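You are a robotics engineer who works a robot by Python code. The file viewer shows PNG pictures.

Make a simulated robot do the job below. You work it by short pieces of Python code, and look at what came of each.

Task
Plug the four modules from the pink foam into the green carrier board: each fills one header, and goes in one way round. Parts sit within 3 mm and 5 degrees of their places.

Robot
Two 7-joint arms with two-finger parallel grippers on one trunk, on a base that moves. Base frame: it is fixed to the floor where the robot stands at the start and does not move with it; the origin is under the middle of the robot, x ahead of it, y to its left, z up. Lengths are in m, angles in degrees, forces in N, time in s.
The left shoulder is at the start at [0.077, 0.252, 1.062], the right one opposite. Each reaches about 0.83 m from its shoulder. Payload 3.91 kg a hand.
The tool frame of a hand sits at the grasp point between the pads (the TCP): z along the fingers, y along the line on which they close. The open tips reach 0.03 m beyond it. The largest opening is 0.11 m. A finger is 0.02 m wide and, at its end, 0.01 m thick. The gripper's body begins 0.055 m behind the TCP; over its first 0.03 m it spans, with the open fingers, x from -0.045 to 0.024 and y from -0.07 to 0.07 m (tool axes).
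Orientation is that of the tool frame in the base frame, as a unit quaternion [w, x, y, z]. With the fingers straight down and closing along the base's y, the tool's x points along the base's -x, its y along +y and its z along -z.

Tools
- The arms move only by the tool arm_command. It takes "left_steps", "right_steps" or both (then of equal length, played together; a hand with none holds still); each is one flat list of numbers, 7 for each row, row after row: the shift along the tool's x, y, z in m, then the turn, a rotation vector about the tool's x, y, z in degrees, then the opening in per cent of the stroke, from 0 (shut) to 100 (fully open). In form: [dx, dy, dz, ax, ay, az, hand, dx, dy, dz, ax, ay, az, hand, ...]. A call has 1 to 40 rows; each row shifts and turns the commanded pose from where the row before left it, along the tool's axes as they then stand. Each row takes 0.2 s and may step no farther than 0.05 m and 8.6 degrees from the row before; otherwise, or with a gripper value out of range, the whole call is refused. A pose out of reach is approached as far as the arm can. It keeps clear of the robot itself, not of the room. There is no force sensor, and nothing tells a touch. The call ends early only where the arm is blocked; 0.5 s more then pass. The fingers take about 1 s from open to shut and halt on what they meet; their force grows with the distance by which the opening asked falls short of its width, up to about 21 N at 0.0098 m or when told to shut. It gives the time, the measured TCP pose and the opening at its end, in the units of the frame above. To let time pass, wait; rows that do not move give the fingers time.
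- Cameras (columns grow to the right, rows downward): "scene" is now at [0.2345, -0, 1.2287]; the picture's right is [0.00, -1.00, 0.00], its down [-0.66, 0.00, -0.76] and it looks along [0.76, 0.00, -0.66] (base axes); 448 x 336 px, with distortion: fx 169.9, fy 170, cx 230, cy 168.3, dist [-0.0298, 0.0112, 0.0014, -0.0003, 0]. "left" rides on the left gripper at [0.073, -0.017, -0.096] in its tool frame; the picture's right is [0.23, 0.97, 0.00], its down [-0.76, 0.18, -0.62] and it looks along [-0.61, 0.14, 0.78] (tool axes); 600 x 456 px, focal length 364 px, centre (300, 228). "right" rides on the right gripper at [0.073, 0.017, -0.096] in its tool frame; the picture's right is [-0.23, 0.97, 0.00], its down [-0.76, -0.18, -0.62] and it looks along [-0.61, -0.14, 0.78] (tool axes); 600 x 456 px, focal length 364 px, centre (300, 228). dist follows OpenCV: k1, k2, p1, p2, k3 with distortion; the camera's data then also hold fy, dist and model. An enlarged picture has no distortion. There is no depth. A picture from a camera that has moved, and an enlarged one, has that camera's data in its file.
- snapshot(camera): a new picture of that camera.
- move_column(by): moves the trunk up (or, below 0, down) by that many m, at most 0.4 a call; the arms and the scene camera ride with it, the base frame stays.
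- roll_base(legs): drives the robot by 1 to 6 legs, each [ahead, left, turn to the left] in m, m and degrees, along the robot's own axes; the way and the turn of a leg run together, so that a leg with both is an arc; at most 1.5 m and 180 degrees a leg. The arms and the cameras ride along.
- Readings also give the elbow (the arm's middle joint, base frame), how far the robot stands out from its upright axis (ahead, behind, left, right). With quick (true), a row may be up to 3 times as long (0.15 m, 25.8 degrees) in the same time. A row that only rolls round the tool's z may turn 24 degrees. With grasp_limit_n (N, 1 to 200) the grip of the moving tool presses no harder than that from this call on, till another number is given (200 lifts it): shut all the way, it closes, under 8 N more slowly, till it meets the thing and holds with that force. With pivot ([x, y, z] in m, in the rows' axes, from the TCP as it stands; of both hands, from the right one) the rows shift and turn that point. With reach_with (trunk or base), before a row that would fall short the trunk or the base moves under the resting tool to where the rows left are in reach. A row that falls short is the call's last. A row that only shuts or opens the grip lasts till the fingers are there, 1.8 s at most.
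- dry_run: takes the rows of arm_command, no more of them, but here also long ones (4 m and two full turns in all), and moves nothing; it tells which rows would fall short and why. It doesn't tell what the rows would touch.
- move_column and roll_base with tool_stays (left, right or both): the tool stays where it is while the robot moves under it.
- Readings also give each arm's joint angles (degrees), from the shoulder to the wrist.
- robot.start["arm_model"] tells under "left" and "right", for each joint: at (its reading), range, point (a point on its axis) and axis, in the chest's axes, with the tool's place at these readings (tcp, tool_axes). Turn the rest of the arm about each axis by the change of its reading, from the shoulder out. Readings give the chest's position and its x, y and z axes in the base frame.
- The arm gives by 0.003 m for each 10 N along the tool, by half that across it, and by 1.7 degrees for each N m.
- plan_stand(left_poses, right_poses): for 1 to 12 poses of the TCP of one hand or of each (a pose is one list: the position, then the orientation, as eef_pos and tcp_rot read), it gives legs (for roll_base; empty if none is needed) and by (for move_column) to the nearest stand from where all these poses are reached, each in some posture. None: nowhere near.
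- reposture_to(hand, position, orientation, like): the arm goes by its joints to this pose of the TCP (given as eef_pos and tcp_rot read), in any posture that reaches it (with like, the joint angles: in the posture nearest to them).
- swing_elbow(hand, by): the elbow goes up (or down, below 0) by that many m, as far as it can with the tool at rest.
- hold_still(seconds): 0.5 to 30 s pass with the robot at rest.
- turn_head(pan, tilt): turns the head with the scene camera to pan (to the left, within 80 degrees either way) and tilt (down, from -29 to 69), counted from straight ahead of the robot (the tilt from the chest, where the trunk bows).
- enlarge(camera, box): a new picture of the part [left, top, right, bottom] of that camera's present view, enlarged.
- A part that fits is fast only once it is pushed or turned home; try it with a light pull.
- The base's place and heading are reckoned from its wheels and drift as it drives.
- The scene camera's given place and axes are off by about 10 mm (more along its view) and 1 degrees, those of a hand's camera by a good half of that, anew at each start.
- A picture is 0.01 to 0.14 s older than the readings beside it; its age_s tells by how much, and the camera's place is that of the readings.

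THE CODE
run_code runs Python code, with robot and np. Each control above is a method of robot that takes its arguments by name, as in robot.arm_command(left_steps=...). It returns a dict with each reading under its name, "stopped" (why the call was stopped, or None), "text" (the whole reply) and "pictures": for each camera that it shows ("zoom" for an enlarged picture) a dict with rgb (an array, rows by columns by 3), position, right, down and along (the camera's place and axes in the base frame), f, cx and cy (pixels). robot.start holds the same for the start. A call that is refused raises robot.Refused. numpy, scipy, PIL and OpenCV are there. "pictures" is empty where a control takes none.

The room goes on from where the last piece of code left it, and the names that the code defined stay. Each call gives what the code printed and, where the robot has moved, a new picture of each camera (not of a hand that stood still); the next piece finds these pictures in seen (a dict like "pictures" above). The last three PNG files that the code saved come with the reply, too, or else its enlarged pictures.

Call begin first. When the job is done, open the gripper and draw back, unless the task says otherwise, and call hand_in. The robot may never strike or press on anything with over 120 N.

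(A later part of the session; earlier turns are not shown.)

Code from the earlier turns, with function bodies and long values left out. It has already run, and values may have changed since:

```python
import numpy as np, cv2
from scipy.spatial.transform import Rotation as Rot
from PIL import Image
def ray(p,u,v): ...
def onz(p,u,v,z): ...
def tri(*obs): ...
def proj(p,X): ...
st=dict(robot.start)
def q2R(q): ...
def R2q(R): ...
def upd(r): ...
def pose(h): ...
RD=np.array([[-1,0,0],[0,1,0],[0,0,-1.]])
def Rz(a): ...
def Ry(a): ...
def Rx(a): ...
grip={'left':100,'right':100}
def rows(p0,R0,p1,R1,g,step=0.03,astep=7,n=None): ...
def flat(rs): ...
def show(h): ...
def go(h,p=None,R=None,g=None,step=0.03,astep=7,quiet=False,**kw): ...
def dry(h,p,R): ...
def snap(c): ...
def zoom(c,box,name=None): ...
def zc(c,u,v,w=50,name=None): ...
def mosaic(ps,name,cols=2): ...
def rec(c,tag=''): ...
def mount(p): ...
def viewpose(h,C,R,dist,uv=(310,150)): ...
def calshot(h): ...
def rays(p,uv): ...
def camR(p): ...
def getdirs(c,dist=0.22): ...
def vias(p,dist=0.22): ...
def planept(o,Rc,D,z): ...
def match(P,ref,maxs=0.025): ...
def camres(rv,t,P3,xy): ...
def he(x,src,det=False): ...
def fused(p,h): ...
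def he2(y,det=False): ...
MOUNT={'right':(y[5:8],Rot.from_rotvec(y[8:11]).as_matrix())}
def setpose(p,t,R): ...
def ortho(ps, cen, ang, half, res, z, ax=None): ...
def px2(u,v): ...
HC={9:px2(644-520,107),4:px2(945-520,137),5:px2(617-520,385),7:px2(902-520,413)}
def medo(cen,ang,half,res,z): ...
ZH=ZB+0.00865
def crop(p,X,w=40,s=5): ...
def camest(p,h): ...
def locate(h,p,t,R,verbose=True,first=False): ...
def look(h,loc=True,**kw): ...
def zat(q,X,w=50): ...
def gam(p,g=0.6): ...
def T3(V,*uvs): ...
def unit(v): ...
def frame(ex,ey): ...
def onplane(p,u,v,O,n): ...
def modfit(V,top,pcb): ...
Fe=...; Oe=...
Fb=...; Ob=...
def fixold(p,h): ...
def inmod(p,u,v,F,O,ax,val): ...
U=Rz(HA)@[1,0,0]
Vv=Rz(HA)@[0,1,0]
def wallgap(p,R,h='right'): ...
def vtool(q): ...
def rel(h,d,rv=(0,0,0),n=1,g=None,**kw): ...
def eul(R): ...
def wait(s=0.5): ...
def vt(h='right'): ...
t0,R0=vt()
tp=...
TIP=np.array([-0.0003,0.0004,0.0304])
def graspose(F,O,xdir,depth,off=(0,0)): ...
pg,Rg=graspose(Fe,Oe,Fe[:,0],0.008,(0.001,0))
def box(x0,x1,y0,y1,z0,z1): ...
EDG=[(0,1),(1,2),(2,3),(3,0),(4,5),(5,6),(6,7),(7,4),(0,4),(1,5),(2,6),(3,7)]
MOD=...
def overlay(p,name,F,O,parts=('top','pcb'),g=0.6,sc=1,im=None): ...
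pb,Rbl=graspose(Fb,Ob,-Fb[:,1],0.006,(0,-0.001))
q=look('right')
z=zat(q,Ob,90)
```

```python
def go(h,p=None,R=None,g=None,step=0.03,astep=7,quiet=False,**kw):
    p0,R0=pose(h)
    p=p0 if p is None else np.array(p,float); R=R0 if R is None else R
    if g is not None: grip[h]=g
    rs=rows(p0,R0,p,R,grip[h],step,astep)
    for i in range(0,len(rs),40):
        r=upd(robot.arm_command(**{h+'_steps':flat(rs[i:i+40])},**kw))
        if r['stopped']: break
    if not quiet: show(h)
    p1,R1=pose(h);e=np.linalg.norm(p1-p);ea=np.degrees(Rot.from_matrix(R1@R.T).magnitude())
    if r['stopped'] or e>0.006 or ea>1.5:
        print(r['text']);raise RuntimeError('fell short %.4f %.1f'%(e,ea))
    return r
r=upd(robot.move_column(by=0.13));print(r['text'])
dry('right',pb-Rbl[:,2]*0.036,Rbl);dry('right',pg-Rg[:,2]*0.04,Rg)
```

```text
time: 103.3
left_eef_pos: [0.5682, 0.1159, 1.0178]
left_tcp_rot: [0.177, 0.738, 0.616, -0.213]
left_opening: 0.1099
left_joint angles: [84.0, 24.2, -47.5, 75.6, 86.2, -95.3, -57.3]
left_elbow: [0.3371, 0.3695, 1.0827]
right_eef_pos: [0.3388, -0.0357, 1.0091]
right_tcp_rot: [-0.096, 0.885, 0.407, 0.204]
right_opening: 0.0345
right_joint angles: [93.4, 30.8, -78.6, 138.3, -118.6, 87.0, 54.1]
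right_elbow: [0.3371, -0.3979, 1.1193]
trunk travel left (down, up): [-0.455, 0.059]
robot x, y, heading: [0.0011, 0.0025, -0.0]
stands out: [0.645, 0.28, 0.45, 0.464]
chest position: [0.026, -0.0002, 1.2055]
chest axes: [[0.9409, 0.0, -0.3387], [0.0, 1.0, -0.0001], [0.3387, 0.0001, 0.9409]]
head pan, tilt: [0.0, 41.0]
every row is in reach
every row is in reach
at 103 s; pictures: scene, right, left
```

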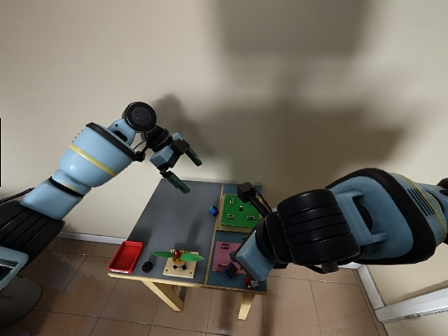

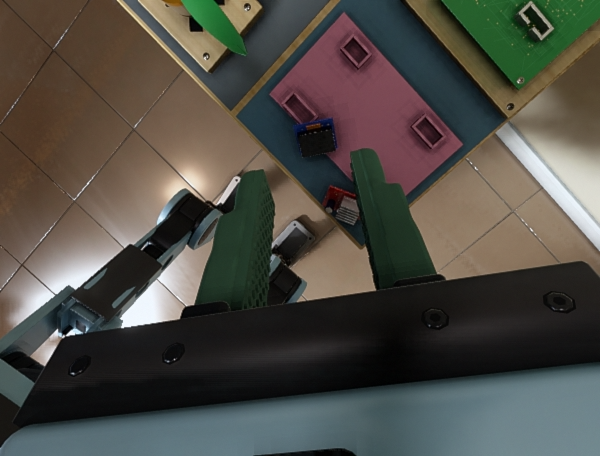

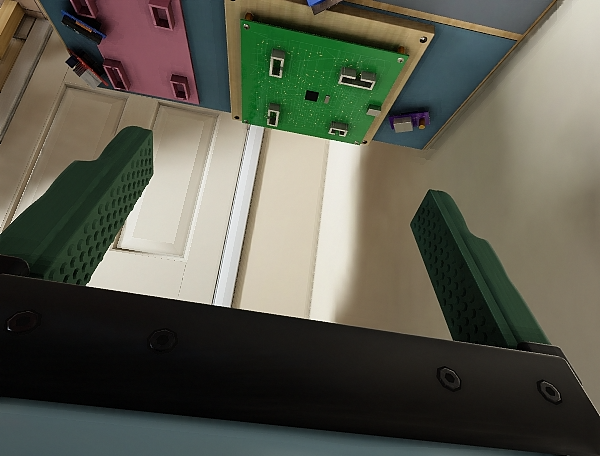

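```python
go('right',pb-Rbl[:,2]*0.06+[0,0,0.02],Rbl)
go('right',pb-Rbl[:,2]*0.025,Rbl);wait()
q=look('right');z=zat(q,Ob,90);Image.fromarray(overlay(z,'blue',Fb,Ob,sc=1.5)).save('m.png');Bq=q;Bz=z
t,R=vtool(q);print('tip in module',Fb.T@(t+R@TIP-Ob),eul(R),eul(Rbl))
```

```text
right t 104.5 pos [ 0.3233 -0.0438  0.9114] rot(vs down) [-131.28   33.48   -0.42] open 0.0345 J [77.6, 37.5, -89.1, 139.6, -146.9, 75.6, 52.7] stopped None
right t 105.4 pos [ 0.3375 -0.0322  0.8614] rot(vs down) [-130.5    33.39   -0.5 ] open 0.0345 J [73.9, 35.3, -92.6, 131.0, -152.1, 69.0, 50.5] stopped None
tip in module [-0.0003 -0.0006  0.0194] [-130.63   33.34   -0.54] [-131.     33.26   -0.51]
at 106 s; pictures: scene, right, m.png
```

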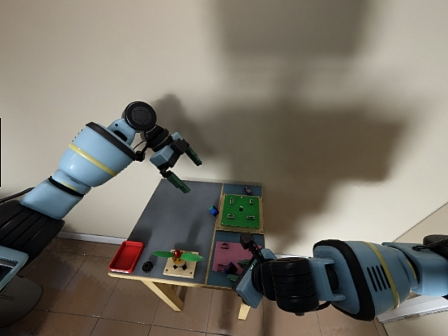

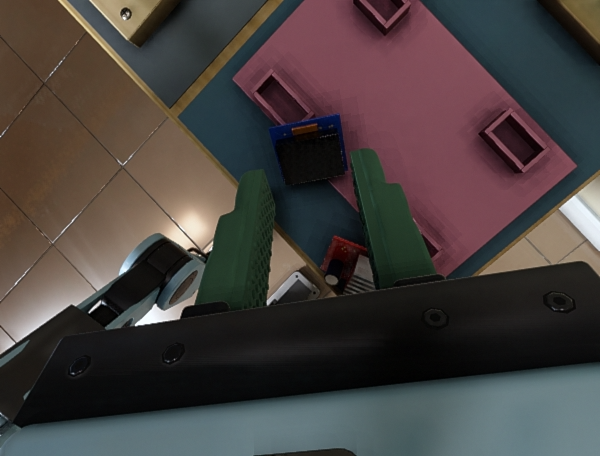

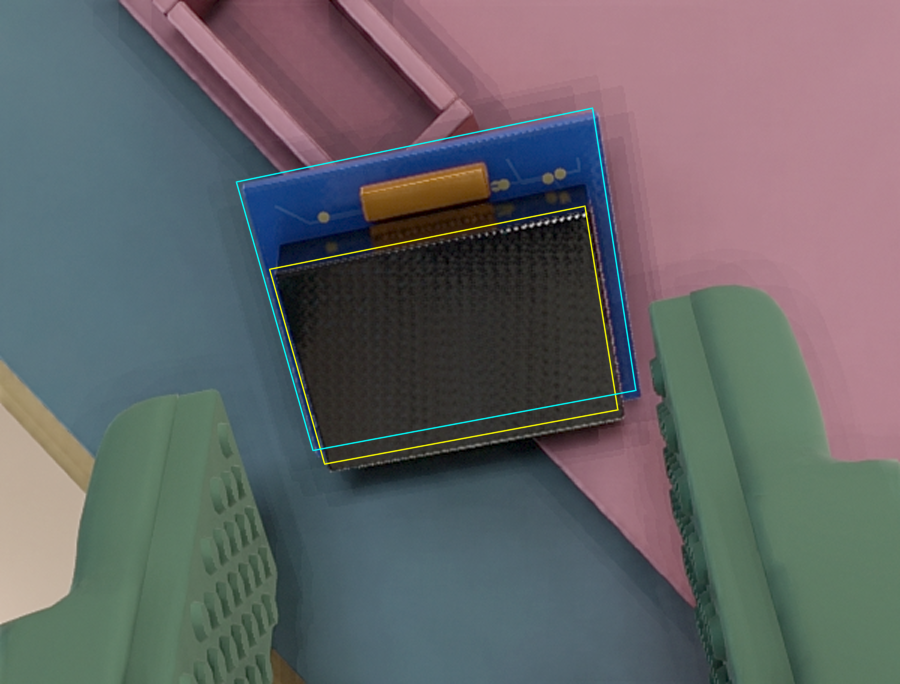

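```python
rel('right',[0,0.0,0.025],n=4);wait();show('right')
q=look('right');z=zat(q,Ob,90);Image.fromarray(overlay(z,'blue',Fb,Ob,sc=1.5)).save('m.png')
t,R=vtool(q);print('tip in module',Fb.T@(t+R@TIP-Ob),eul(R))
```

```text
right t 107.5 pos [ 0.3467 -0.0214  0.8421] rot(vs down) [-130.55   33.36   -0.52] open 0.0345 J [72.3, 33.2, -93.0, 126.4, -153.6, 66.7, 49.6] stopped None
tip in module [-0.0008 -0.0017 -0.0048] [-130.59   33.32   -0.45]
at 108 s; pictures: scene, right, m.png
```

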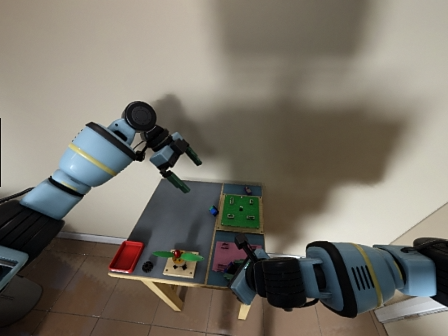

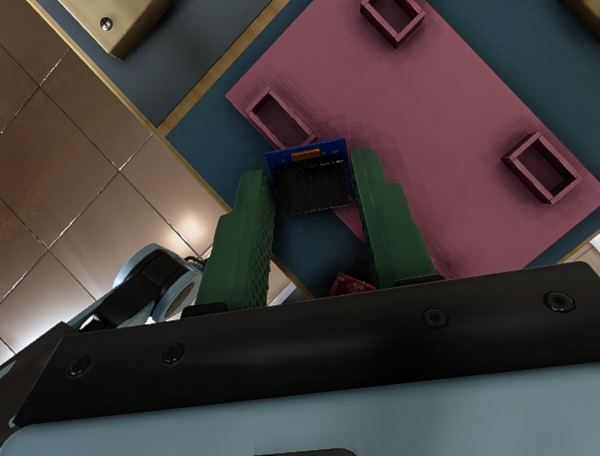

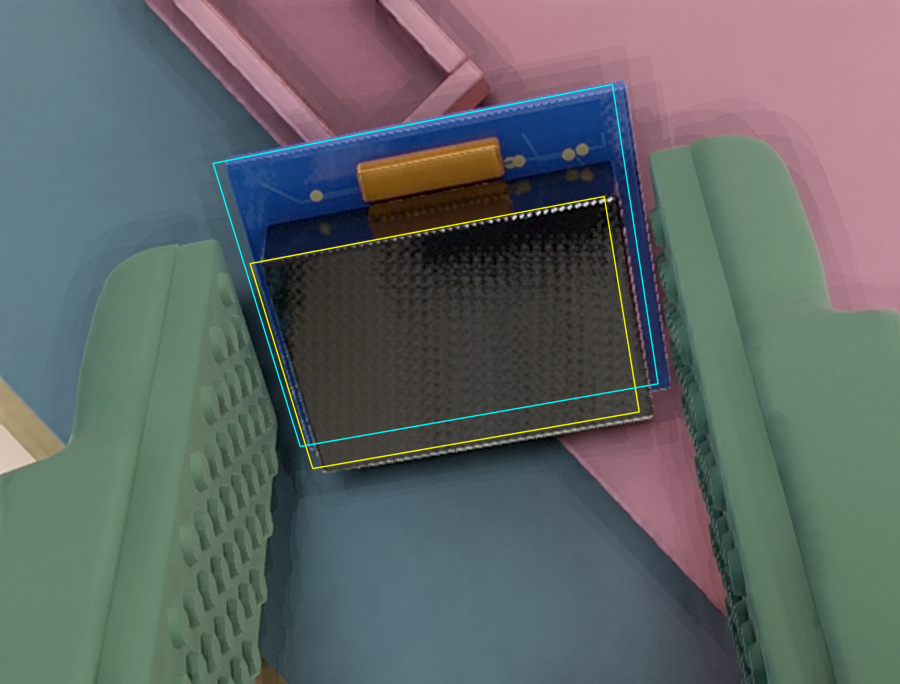

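```python
rel('right',[0,0,0.001]);wait()
rel('right',[0,0,0],g=0,grasp_limit_n=7);wait();show('right')
rel('right',[0,0,0],g=0,grasp_limit_n=200);wait();show('right')
q=look('right');z1=zat(q,Ob,90)
p,R=pose('right');rel('right',R.T@[0,0,0.02],n=4);wait();show('right')
q=look('right');t,R=vtool(q);z2=zat(q,t+R@[0,0,0.025],90);mosaic([gam(z1),gam(z2)],'m.png')
```

```text
right t 109.7 pos [ 0.3471 -0.0208  0.8409] rot(vs down) [-130.55   33.36   -0.52] open 0.0295 J [72.3, 33.2, -93.0, 126.1, -153.6, 66.5, 49.5] stopped None
right t 110.9 pos [ 0.3471 -0.0208  0.8409] rot(vs down) [-130.55   33.36   -0.52] open 0.0292 J [72.3, 33.1, -93.0, 126.1, -153.6, 66.5, 49.5] stopped None
right t 112.5 pos [ 0.3471 -0.0204  0.8605] rot(vs down) [-130.55   33.36   -0.52] open 0.0292 J [74.8, 33.3, -92.5, 128.5, -151.1, 68.6, 50.4] stopped None
at 113 s; pictures: scene, right, m.png
```

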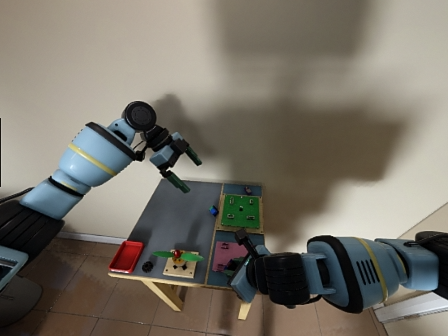

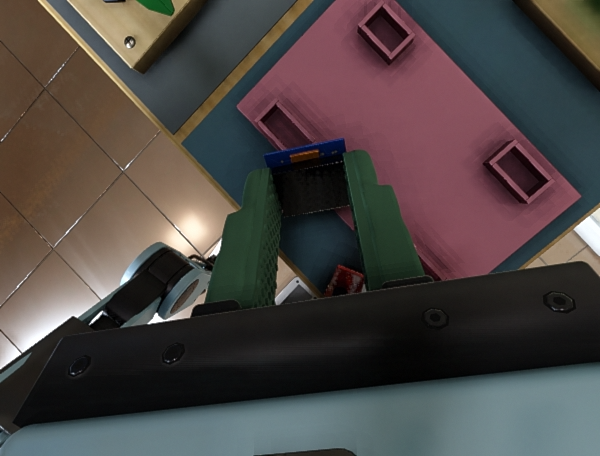

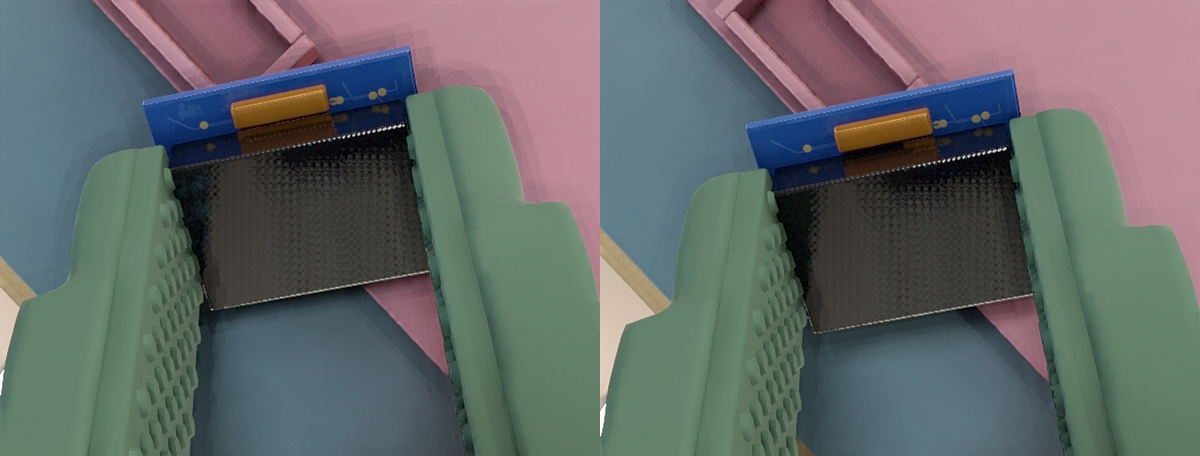

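```python
go('right',[0.38,-0.04,0.94])
go('right',[0.45,-0.06,0.95],Rz(-100)@RD)
go('right',[0.535,-0.06,0.925],Rz(-100)@RD)
Ro=Rz(-100)@Ry(-38)@RD;po=np.array([0.563,0.13,0.872]);print(wallgap(po,Ro,'left'),po+Ro@MOUNT['left'][0])
dry('left',po,Ro)
```

```text
right t 113.6 pos [ 0.3801 -0.042   0.9393] rot(vs down) [-130.5    33.39   -0.5 ] open 0.0292 J [85.0, 37.3, -85.3, 132.4, -135.0, 71.2, 46.5] stopped None
right t 115.6 pos [ 0.4499 -0.0599  0.9504] rot(vs down) [-100.3    -0.16    0.01] open 0.0289 J [101.2, 22.9, -89.2, 101.5, -98.3, 89.2, -1.1] stopped None
right t 116.7 pos [ 0.5344 -0.0574  0.9254] rot(vs down) [-99.98   0.41   0.05] open 0.0289 J [99.8, 16.6, -89.3, 78.9, -99.0, 85.7, -17.5] stopped None
(0.084, 0.836) [0.5692 0.2525 0.9016]
every row is in reach
at 117 s; pictures: scene, right
```

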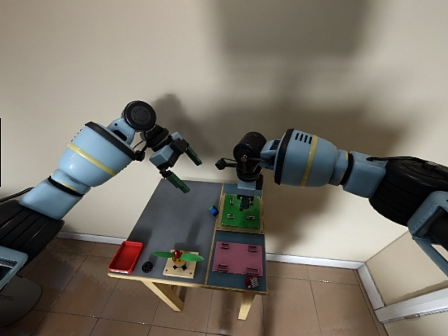

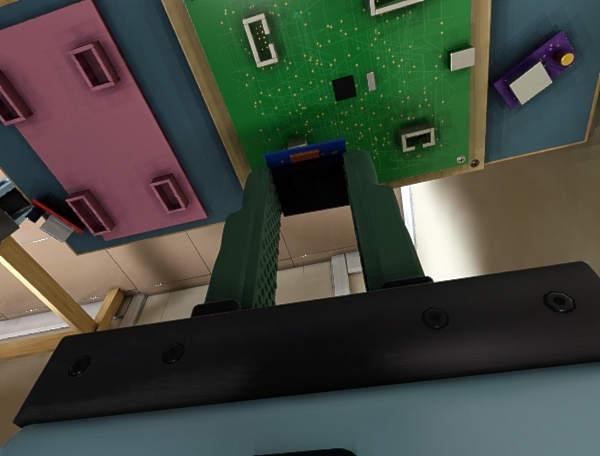

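```python
go('left',po,Ro);wait()
def rot180(im): return np.ascontiguousarray(im[::-1,::-1])
def pair(h='right',o='left',zt=0.036):
    qh=look(h);qo=look(o);t,R=vtool(qh)
    zo=zat(qo,t+R@[0,0,zt]);zh=zat(qh,t+R@[0,0,0.028],75)
    def intool(z): return setpose(z,R.T@(z['position']-t),R.T@camR(z))
    return dict(qh=qh,qo=qo,zo=zo,zh=zh,to=intool(zo),th=intool(zh),t=t,R=R)
P1=pair()
go('right',[0.535,-0.06,0.925],Rz(-10)@RD);wait()
P2=pair()
def big(p,g=0.5,sc=1.5): return cv2.resize(gam(p,g),None,fx=sc,fy=sc,interpolation=cv2.INTER_CUBIC)
mosaic([big(P1['zo']),big(P2['zo'])],'m.png')
```

```text
left t 118.1 pos [0.5634 0.13   0.8727] rot(vs down) [-99.92 -38.03  -0.1 ] open 0.1099 J [70.4, 23.9, -46.9, 67.2, 84.2, -83.5, -73.0] stopped None
right located n=137/160 rms=0.013px dt(mm) [ 0.32 -0.64 -0.78] dr [-0.01 -0.05 -0.02]
left located n=58/67 rms=0.042px dt(mm) [-0.43 -0.56 -0.82] dr [ 0.1   0.06 -0.02]
right t 121.8 pos [ 0.5369 -0.0621  0.9258] rot(vs down) [-10.21   0.44  -0.27] open 0.0289 J [101.8, 16.3, -92.2, 78.0, -96.4, 84.5, -107.6] stopped None
right located n=127/159 rms=0.015px dt(mm) [-0.68  0.42 -0.35] dr [-0.04  0.01  0.05]
left located n=48/57 rms=0.035px dt(mm) [-0.41 -0.45 -0.75] dr [ 0.11  0.06 -0.04]
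at 122 s; pictures: scene, right, left, m.png
```

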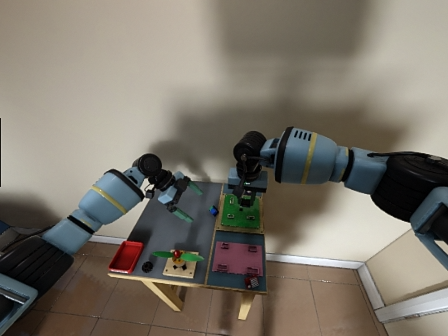

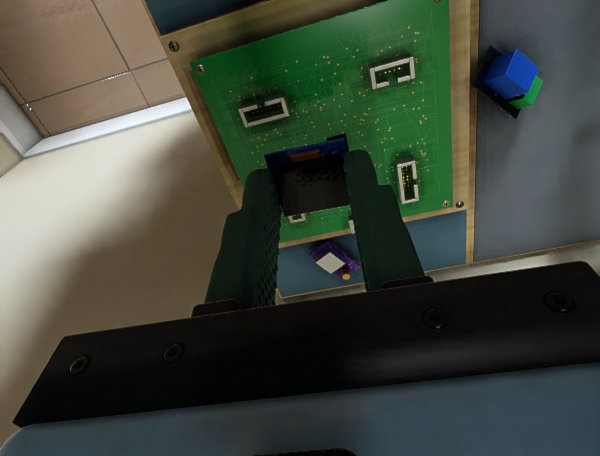

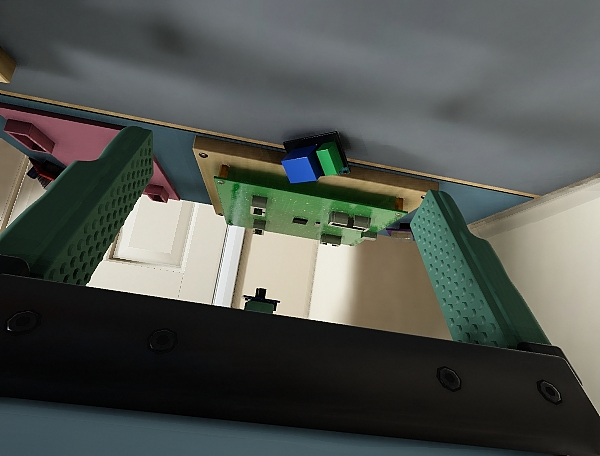

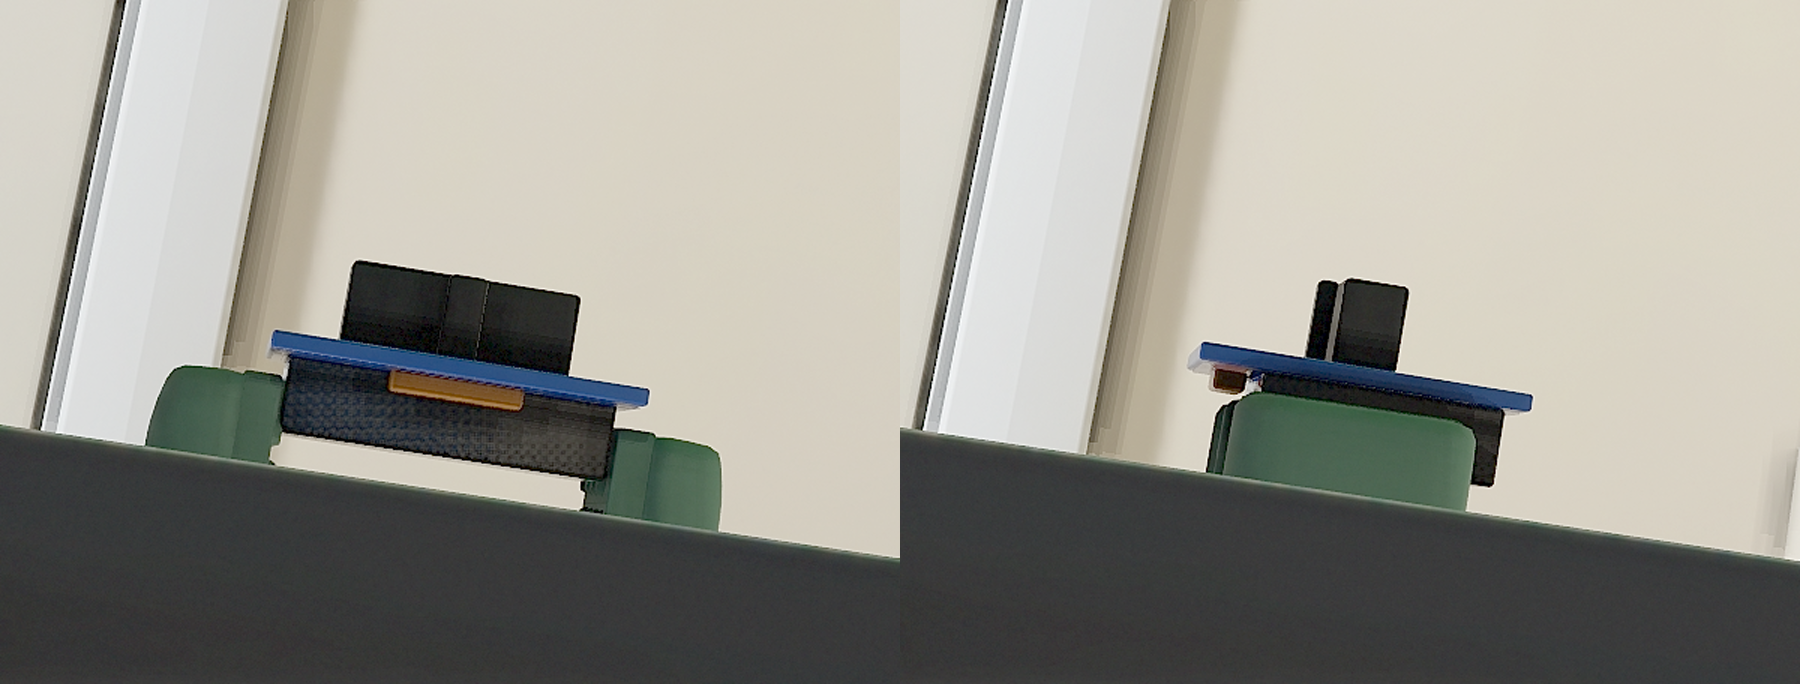

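```python
V=[P1['to'],P2['to']]
s=1.5
print('plug corner');X=T3(V,(581/s,296/s),(446/s,278/s))
print('pcb corner');Y=T3(V,(650/s,390/s),(303/s,342/s))
I3=np.eye(3);Z3=np.zeros(3)
print(inmod(V[0],354/s,260/s,I3,Z3,0,X[0]),inmod(V[1],509/s,287/s,I3,Z3,1,X[1]),inmod(V[0],274/s,330/s,I3,Z3,0,Y[0]),inmod(V[1],632/s,395/s,I3,Z3,1,Y[1]))
def grid(im,half,res,step=0.005):
    im=im.copy();hx,hy=half
    for k in np.arange(-10,11)*step:
        u=int(round((k+hx)/res));v=int(round((k+hy)/res))
        if 0<=u<im.shape[1]: im[::6,u]=(255,0,0)
        if 0<=v<im.shape[0]: im[v,::6]=(255,0,0)
    return im
half=(0.02,0.012);res=0.00005
a1=ortho(V[0],[X[0],0],0,half,res,0.035,ax=(np.array([0,1,0]),np.array([0,0,1])))
a2=ortho(V[1],[0,X[1]],0,half,res,0.035,ax=(np.array([1,0,0]),np.array([0,0,1])))
mosaic([grid(gam(a1,0.5),half,res),grid(gam(a2,0.5),half,res)],'m.png');Image.fromarray(big(P2['zh'],0.6,2)).save('m2.png')
```

```text
plug corner
[0.0021 0.0109 0.0415] [0.03 0.03]
pcb corner
[0.0141 0.0172 0.0336] [0.01 0.01]
[  2.14 -10.45  41.47] [-3.68 10.87 41.49] [ 14.08 -16.63  33.71] [-15.54  17.16  33.29]
at 122 s; pictures: m.png, m2.png
```

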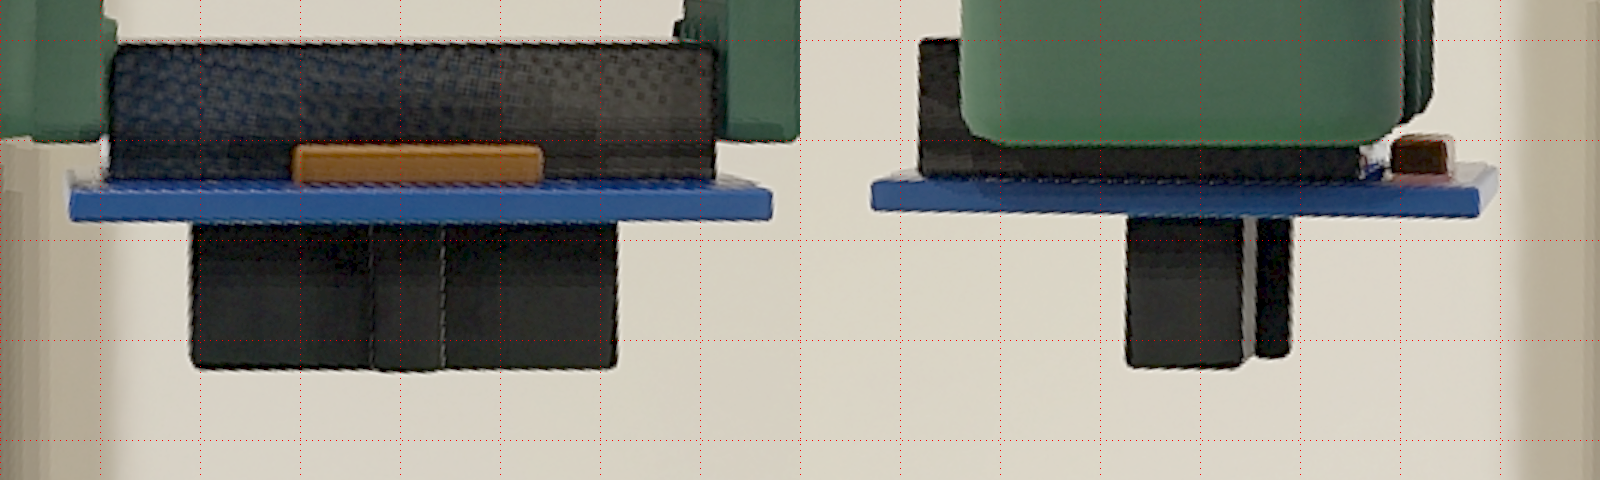

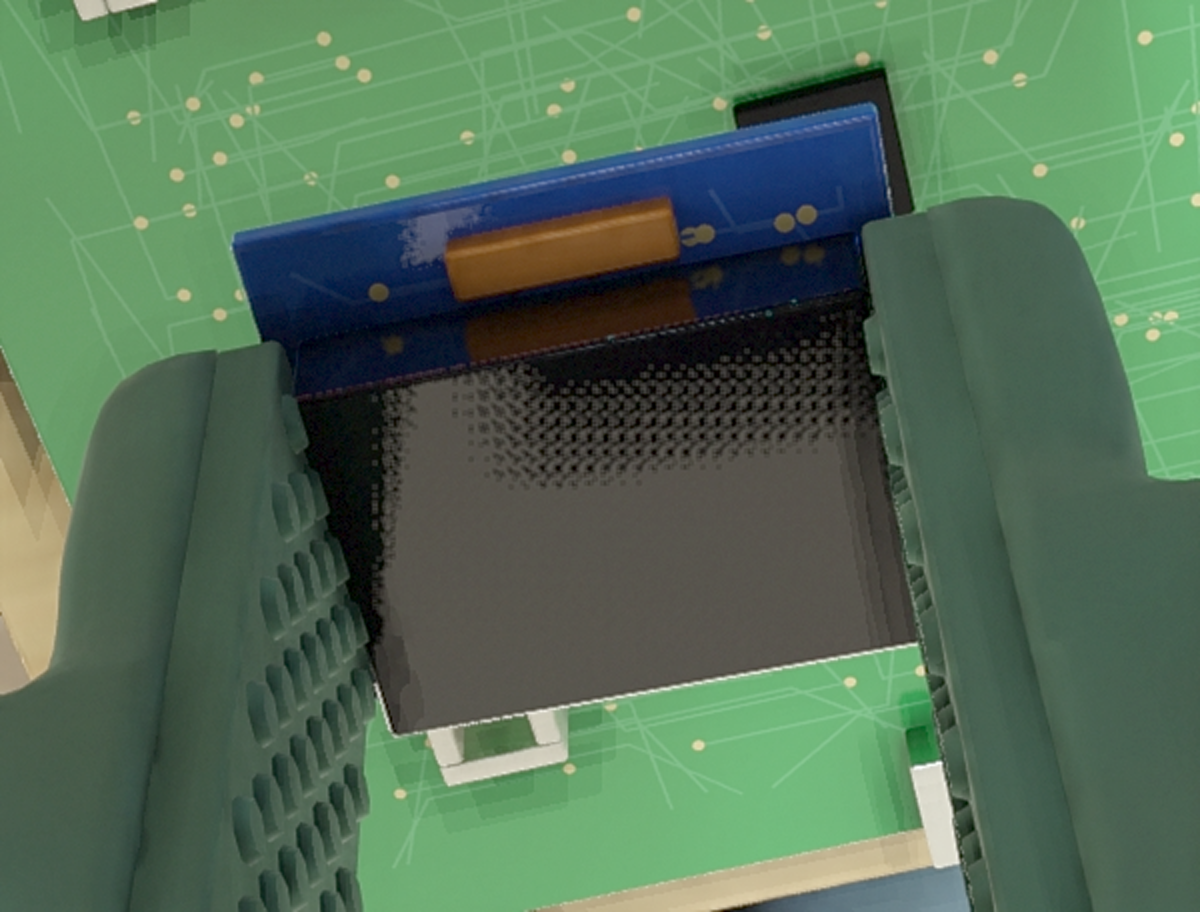

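```python
e1=inmod(P2['th'],233/2,235/2,I3,Z3,2,0.0337);e2=inmod(P2['th'],874/2,103/2,I3,Z3,2,0.0336);print(e1,e2)
def plugframe(o,kdir,ldir):
    # columns: key direction, long direction, insertion direction (all in the tool frame)
    n=np.cross(kdir,ldir)
    if n[2]<0: ldir=-np.array(ldir)
    return np.array(o)/1000,frame(np.array(kdir,float),np.array(ldir,float))
PL=plugframe([-0.8,0.2,41.45],[29.6,0,0.33],[e2[0]-e1[0],33.8,-0.1]);print(PL)
KEY={7:-U,9:Vv,5:U,4:-Vv}
def hframe(k):
    n=np.array([0,0,-1.]);return np.c_[KEY[k],np.cross(n,KEY[k]),n]
def perr(h,k,pr=True):
    t,R=vt(h);o=t+R@PL[0];F=R@PL[1];H=hframe(k)
    d=o-np.r_[HC[k],ZH];rv=Rot.from_matrix(F@H.T).as_rotvec(degrees=True)
    if pr: print('t=%.1f plug key,long %s height %.2f  rot(key,long,down) %s  base xy %s'%(st['time'],(H.T@d*1000)[:2].round(2),d[2]*1000,(H.T@rv).round(2),(d[:2]*1000).round(2)))
    return t,R,d,rv
def mvw(h,R,d=(0,0,0),rv=(0,0,0),n=None,settle=0.5):
    d=np.array(d,float);rv=np.array(rv,float)
    if n is None: n=max(1,int(np.ceil(np.linalg.norm(d)/0.01)),int(np.ceil(np.linalg.norm(rv)/4)))
    rs=rows(np.zeros(3),R,d,Rot.from_rotvec(rv,degrees=True).as_matrix()@R,grip[h],n=n)
    r=upd(robot.arm_command(**{h+'_steps':flat(rs)}))
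    if r['stopped']: print('STOPPED',r['text'])
    if settle: wait(settle)
    return r
def servo(h,k,height,it=4):
    for i in range(it):
        t,R,d,rv=perr(h,k)
        dR=Rot.from_rotvec(-rv,degrees=True).as_matrix();lev=R@PL[0]
        mv=np.round((np.array([0,0,height])-d-(dR@lev-lev))*1000)/1000
        if np.linalg.norm(rv)<0.2 and not mv.any(): return
        mvw(h,R,mv,-rv if np.linalg.norm(rv)>=0.2 else (0,0,0))
    perr(h,k)
servo('right',7,0.02,1);servo('right',7,0.004);show('right')
def obs_view(h,o,k,w=50):
    qo=look(o,verbose=False);t,R=vt(h);z=zat(qo,np.r_[HC[k],ZH+0.006],w);im=big(z,0.55,1.5)
    return z,im
z,im=obs_view('right','left',7);Image.fromarray(rot180(im)).save('m.png')
```

```text
[ 13.94 -16.66  33.7 ] [14.03 17.18 33.6 ]
(array([-0.0008,  0.0002,  0.0415]), array([[ 0.9999,  0.0013, -0.0111],
       [-0.0013,  1.    ,  0.003 ],
       [ 0.0112, -0.003 ,  0.9999]]))
t=122.3 plug key,long [-11.8   22.86] height 53.28  rot(key,long,down) [ 0.19 -0.28  2.9 ]  base xy [14.57 21.2 ]
t=124.2 plug key,long [-0.13  0.45] height 20.05  rot(key,long,down) [-0.01 -0.04 -0.03]  base xy [0.19 0.43]
t=124.2 plug key,long [-0.13  0.45] height 20.05  rot(key,long,down) [-0.01 -0.04 -0.03]  base xy [0.18 0.43]
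t=125.5 plug key,long [-0.26  0.2 ] height 3.98  rot(key,long,down) [ 0.   -0.06 -0.04]  base xy [0.28 0.17]
right t 125.5 pos [ 0.5217 -0.0815  0.8766] rot(vs down) [-7.22  0.56 -0.15] open 0.0289 J [98.3, 19.8, -95.7, 81.4, -99.0, 79.3, -109.9] stopped None
at 125 s; pictures: scene, right, m.png
```

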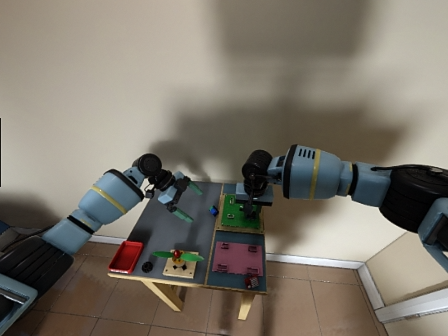

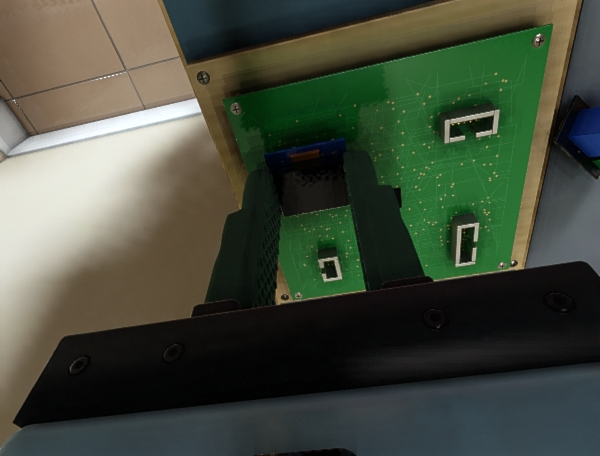

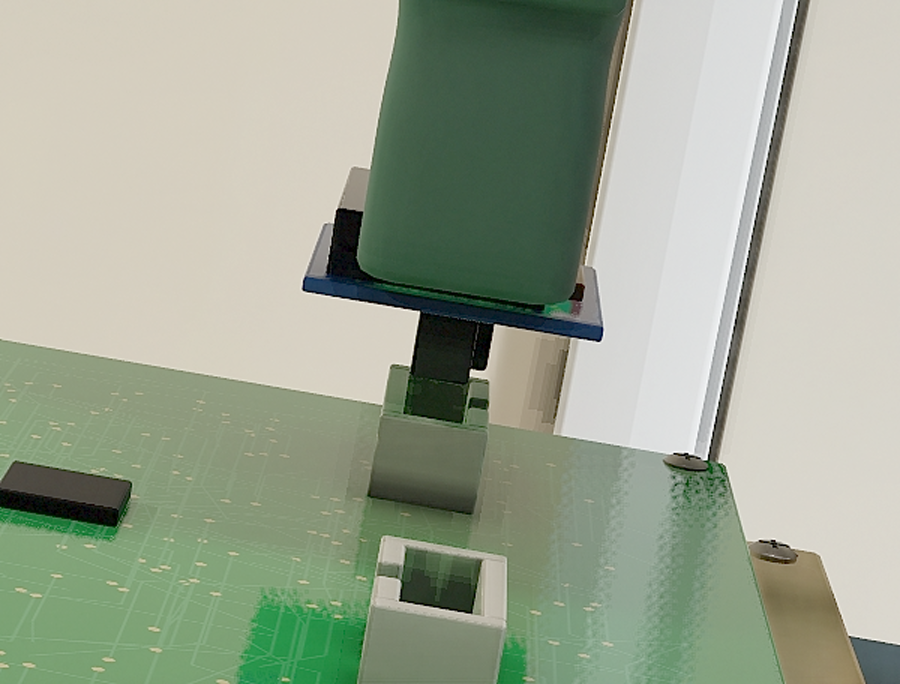

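```python
def trim(h,k,frac=0.8):
    t,R,d,rv=perr(h,k,False);lev=R@PL[0];e=-np.r_[d[:2],0]*frac
    w=np.cross(lev,e)/(lev@lev);w[2]=0
    mvw(h,R,rv=np.degrees(w));return perr(h,k)
def down(h,k,mm):
    t,R=vt(h);mvw(h,R,[0,0,-mm/1000],n=max(2,int(abs(mm))));return perr(h,k)
trim('right',7)
t,R,d,rv=down('right',7,3)
if np.abs(d[:2]).max()<0.0003:
    down('right',7,2);down('right',7,2)
z,im=obs_view('right','left',7);Image.fromarray(rot180(im)).save('m.png')
```

```text
t=126.2 plug key,long [-0.29  0.16] height 4.04  rot(key,long,down) [-0.   -0.05 -0.03]  base xy [0.31 0.13]
t=127.5 plug key,long [-0.51  0.21] height 1.35  rot(key,long,down) [-0.01 -0.04 -0.04]  base xy [0.53 0.14]
at 128 s; pictures: scene, m.png
```

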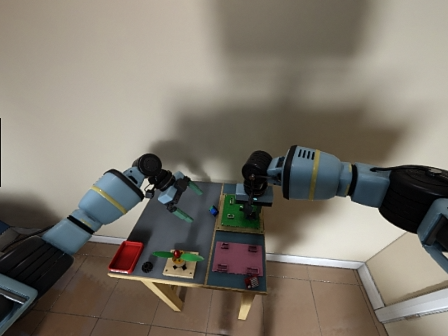

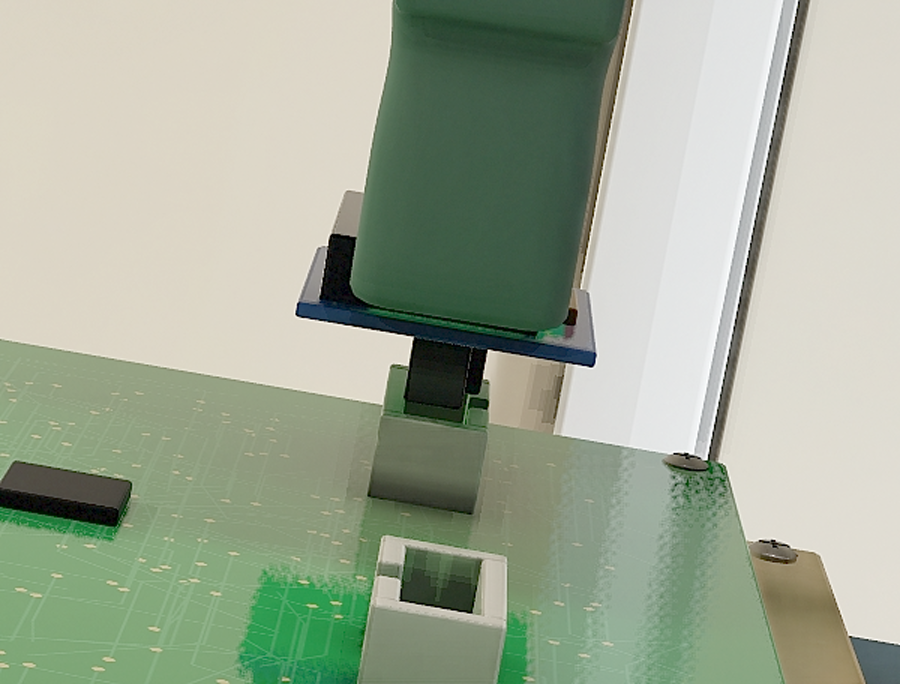

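```python
for i in range(4):
    t,R=vt('right');mvw('right',R,rv=[0,0.2,0]);t,R,d,rv=perr('right',7);print(eul(R),Rot.from_matrix(R).as_rotvec(degrees=True),st['right_tcp_rot'])
    if abs(d[0])<0.0002: break
Image.fromarray(np.zeros((4,4,3),np.uint8)).save('m.png')
```

```text
t=128.4 plug key,long [-0.3   0.27] height 1.27  rot(key,long,down) [ 0.05  0.46 -0.06]  base xy [0.33 0.23]
[-7.22  1.1  -0.22] [ -11.2604 -178.5316    0.2308] [-0.01, 0.063, 0.998, -0.001]
t=129.1 plug key,long [-0.37  0.23] height 1.29  rot(key,long,down) [ 0.05  0.46 -0.05]  base xy [0.39 0.19]
[-7.23  1.1  -0.22] [ -11.2784 -178.5367    0.2403] [-0.01, 0.063, 0.998, -0.001]
t=130.3 plug key,long [ 0.33 -0.07] height 1.31  rot(key,long,down) [ 0.11  0.95 -0.04]  base xy [-0.34 -0.03]
[-7.24  1.59 -0.28] [ -11.2512 -178.0407    0.283 ] [-0.014, 0.063, 0.998, -0.003]
t=131.0 plug key,long [ 0.33 -0.06] height 1.34  rot(key,long,down) [ 0.11  0.95 -0.05]  base xy [-0.33 -0.02]
[-7.23  1.59 -0.28] [ -11.2399 -178.0441    0.2785] [-0.014, 0.063, 0.998, -0.003]
at 131 s; pictures: scene
```

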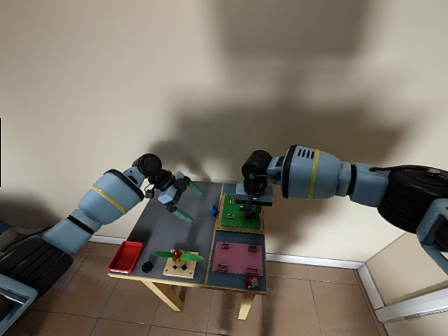

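```python
down('right',7,1);down('right',7,2)
z,im=obs_view('right','left',7);Image.fromarray(rot180(im)).save('m.png')
```

```text
t=132.0 plug key,long [ 0.07 -0.13] height 0.46  rot(key,long,down) [ 0.12  0.89 -0.04]  base xy [-0.08 -0.12]
t=133.1 plug key,long [ 0.06 -0.02] height -0.84  rot(key,long,down) [ 0.11  0.91 -0.04]  base xy [-0.07 -0.01]
at 133 s; pictures: scene, m.png
```

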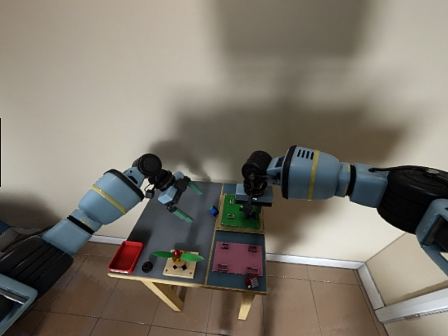

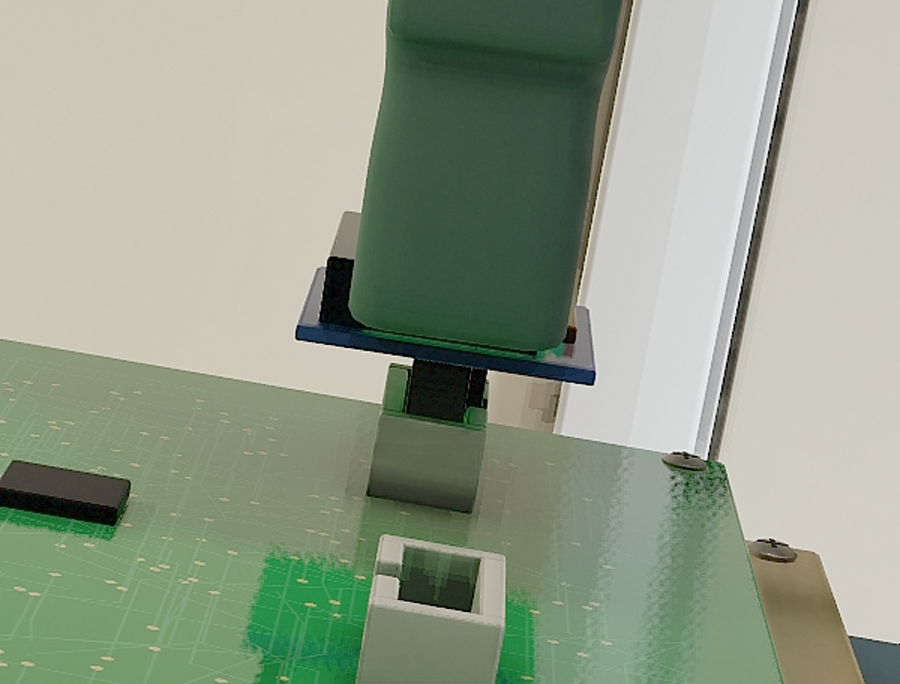

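```python
def handview(h):
    q=look(h,loc=False);return zc(h,305,185,75)
H0=handview('right')
t,R=vt('right');mvw('right',R,rv=[0,-0.5,0]);perr('right',7)
for i in range(3): down('right',7,2)
z,im=obs_view('right','left',7);H1=handview('right')
mosaic([rot180(im),big((H0['rgb']//2+H1['rgb']//2),0.6)],'m.png')
```

```text
t=134.2 plug key,long [0.06 0.03] height -0.97  rot(key,long,down) [ 0.07  0.4  -0.08]  base xy [-0.06  0.04]
t=135.3 plug key,long [0.07 0.14] height -1.68  rot(key,long,down) [ 0.05  0.39 -0.05]  base xy [-0.05  0.14]
t=136.2 plug key,long [0.06 0.21] height -2.09  rot(key,long,down) [ 0.06  0.38 -0.05]  base xy [-0.04  0.21]
t=137.5 plug key,long [0.06 0.24] height -3.12  rot(key,long,down) [ 0.08  0.38 -0.04]  base xy [-0.03  0.24]
at 138 s; pictures: scene, m.png
```

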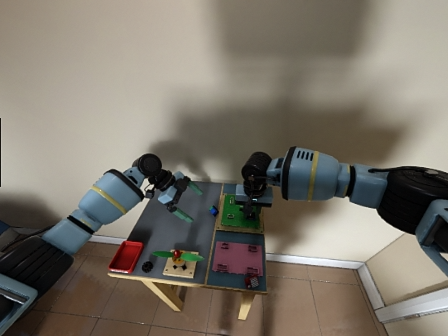

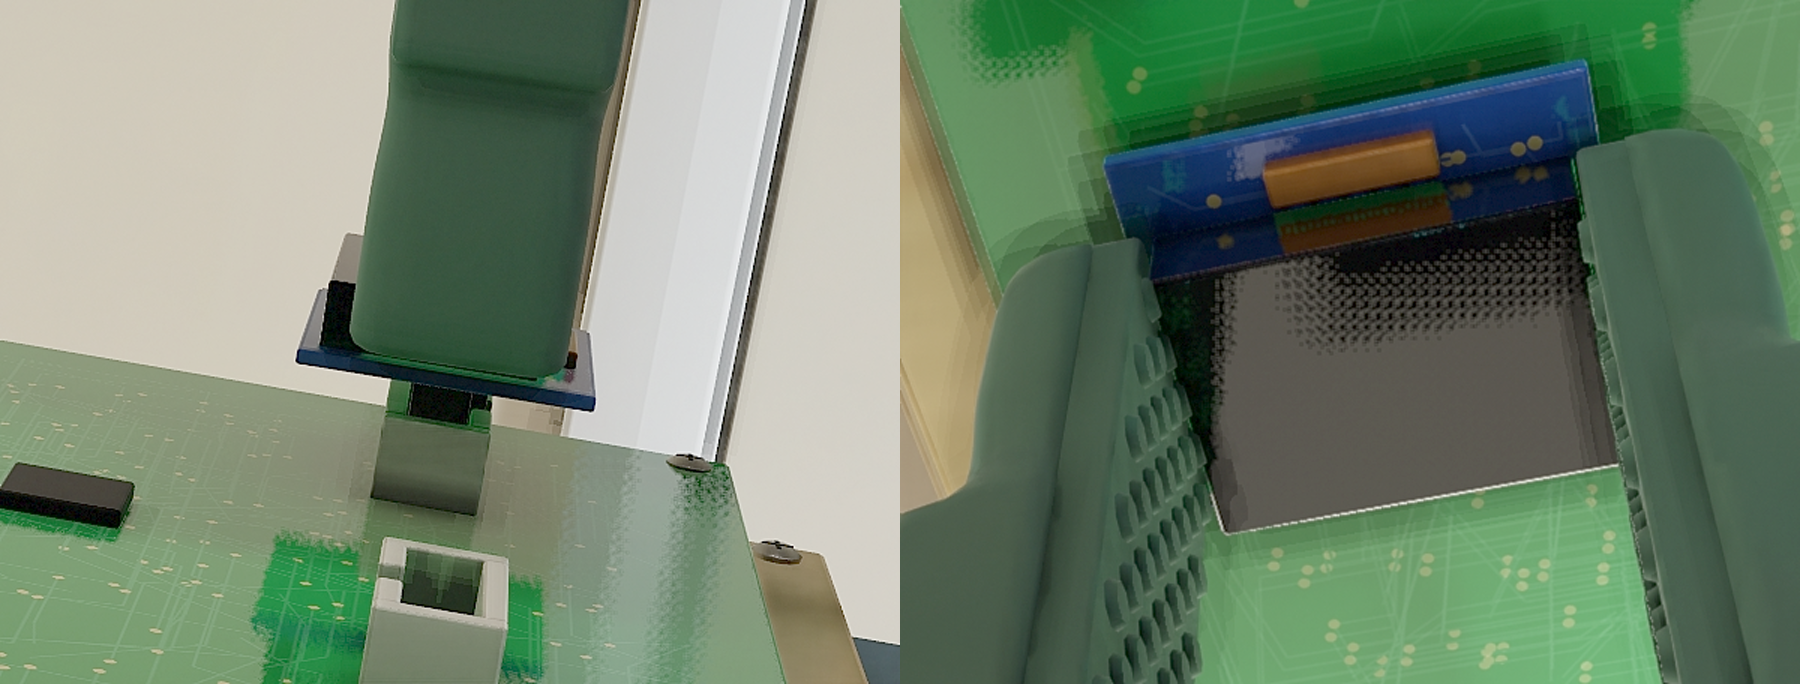

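```python
cmd=-7.5;last=-3.12
for i in range(7):
    t,R,d,rv=down('right',7,2);cmd-=2;hh=d[2]*1000;print('  lag %.1f'%(hh-cmd))
    if hh-cmd>10 or (hh<-7 and last-hh<0.3): break
    last=hh
z,im=obs_view('right','left',7);H1=handview('right')
mosaic([rot180(im),big((H0['rgb']//2+H1['rgb']//2),0.6)],'m.png')
```

```text
t=138.7 plug key,long [0.07 0.26] height -4.00  rot(key,long,down) [ 0.09  0.38 -0.03]  base xy [-0.03  0.27]
  lag 5.5
t=139.9 plug key,long [0.08 0.2 ] height -7.09  rot(key,long,down) [-0.06  0.39 -0.06]  base xy [-0.05  0.21]
  lag 4.4
t=141.1 plug key,long [0.08 0.19] height -7.79  rot(key,long,down) [ 0.05  0.35 -0.02]  base xy [-0.06  0.19]
  lag 5.7
t=142.1 plug key,long [0.07 0.2 ] height -7.83  rot(key,long,down) [-0.07  0.34 -0.04]  base xy [-0.04  0.2 ]
  lag 7.7
at 142 s; pictures: scene, right, m.png
```

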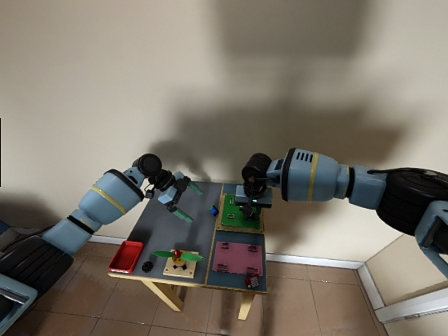

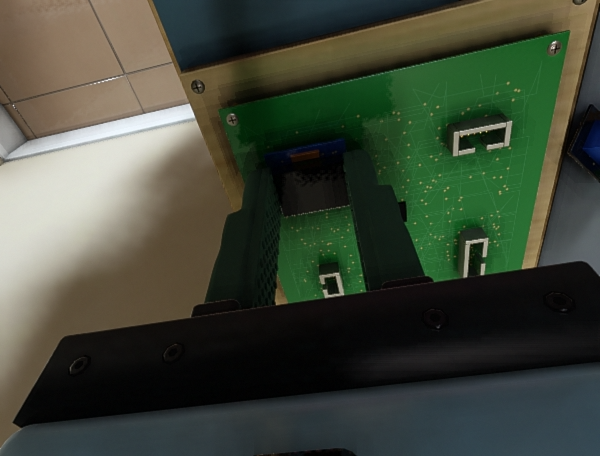

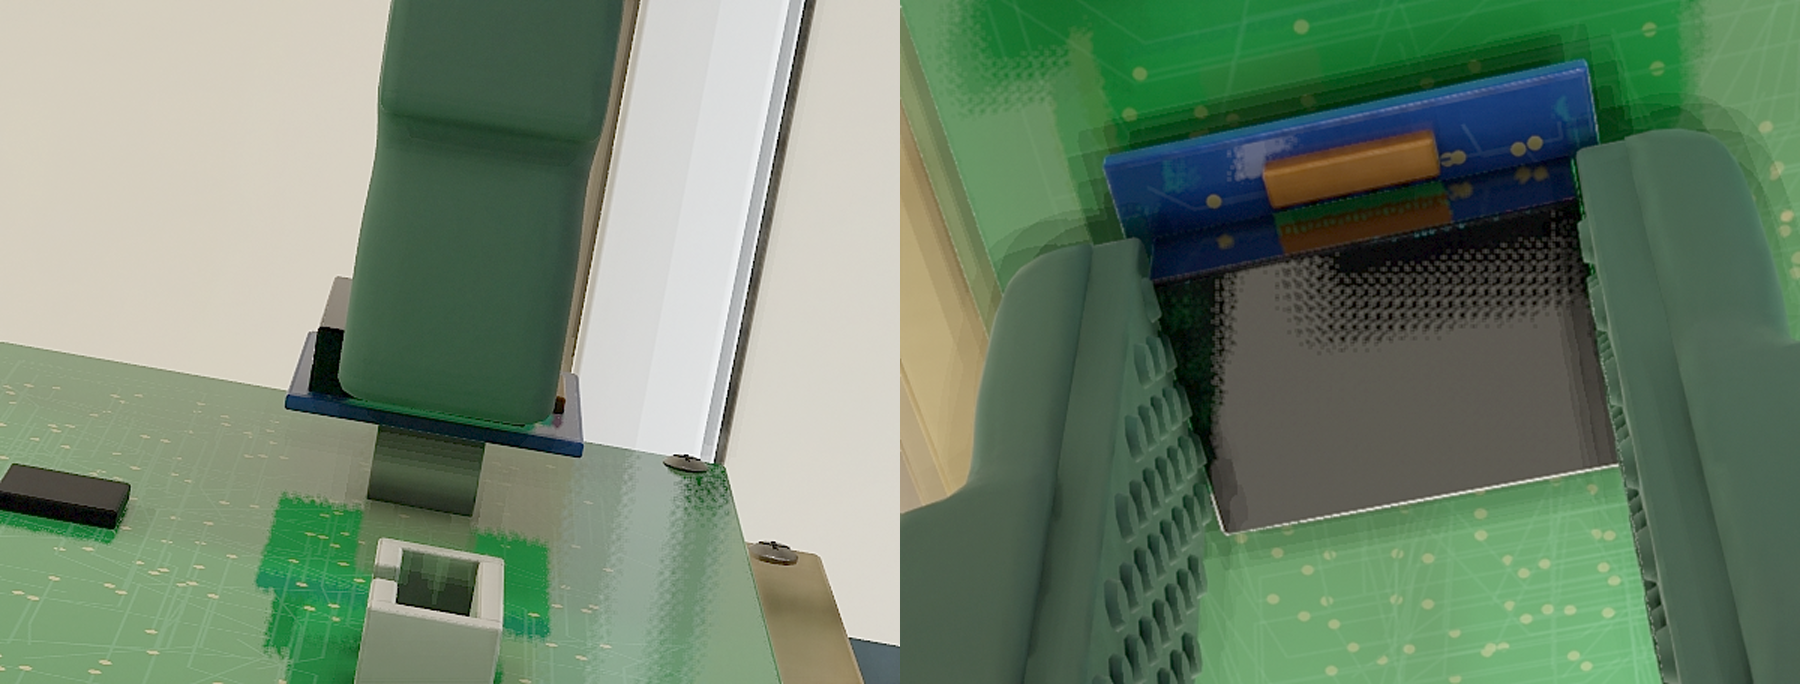

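```python
down('right',7,-7);down('right',7,-1);down('right',7,-1)
Image.fromarray(np.zeros((4,4,3),np.uint8)).save('m.png')
```

```text
t=144.2 plug key,long [0.08 0.18] height -7.85  rot(key,long,down) [ 0.02  0.35 -0.05]  base xy [-0.05  0.19]
t=145.3 plug key,long [0.08 0.18] height -7.84  rot(key,long,down) [ 0.02  0.37 -0.04]  base xy [-0.06  0.19]
t=146.4 plug key,long [0.08 0.18] height -7.83  rot(key,long,down) [ 0.01  0.4  -0.05]  base xy [-0.06  0.19]
at 146 s; pictures: scene
```

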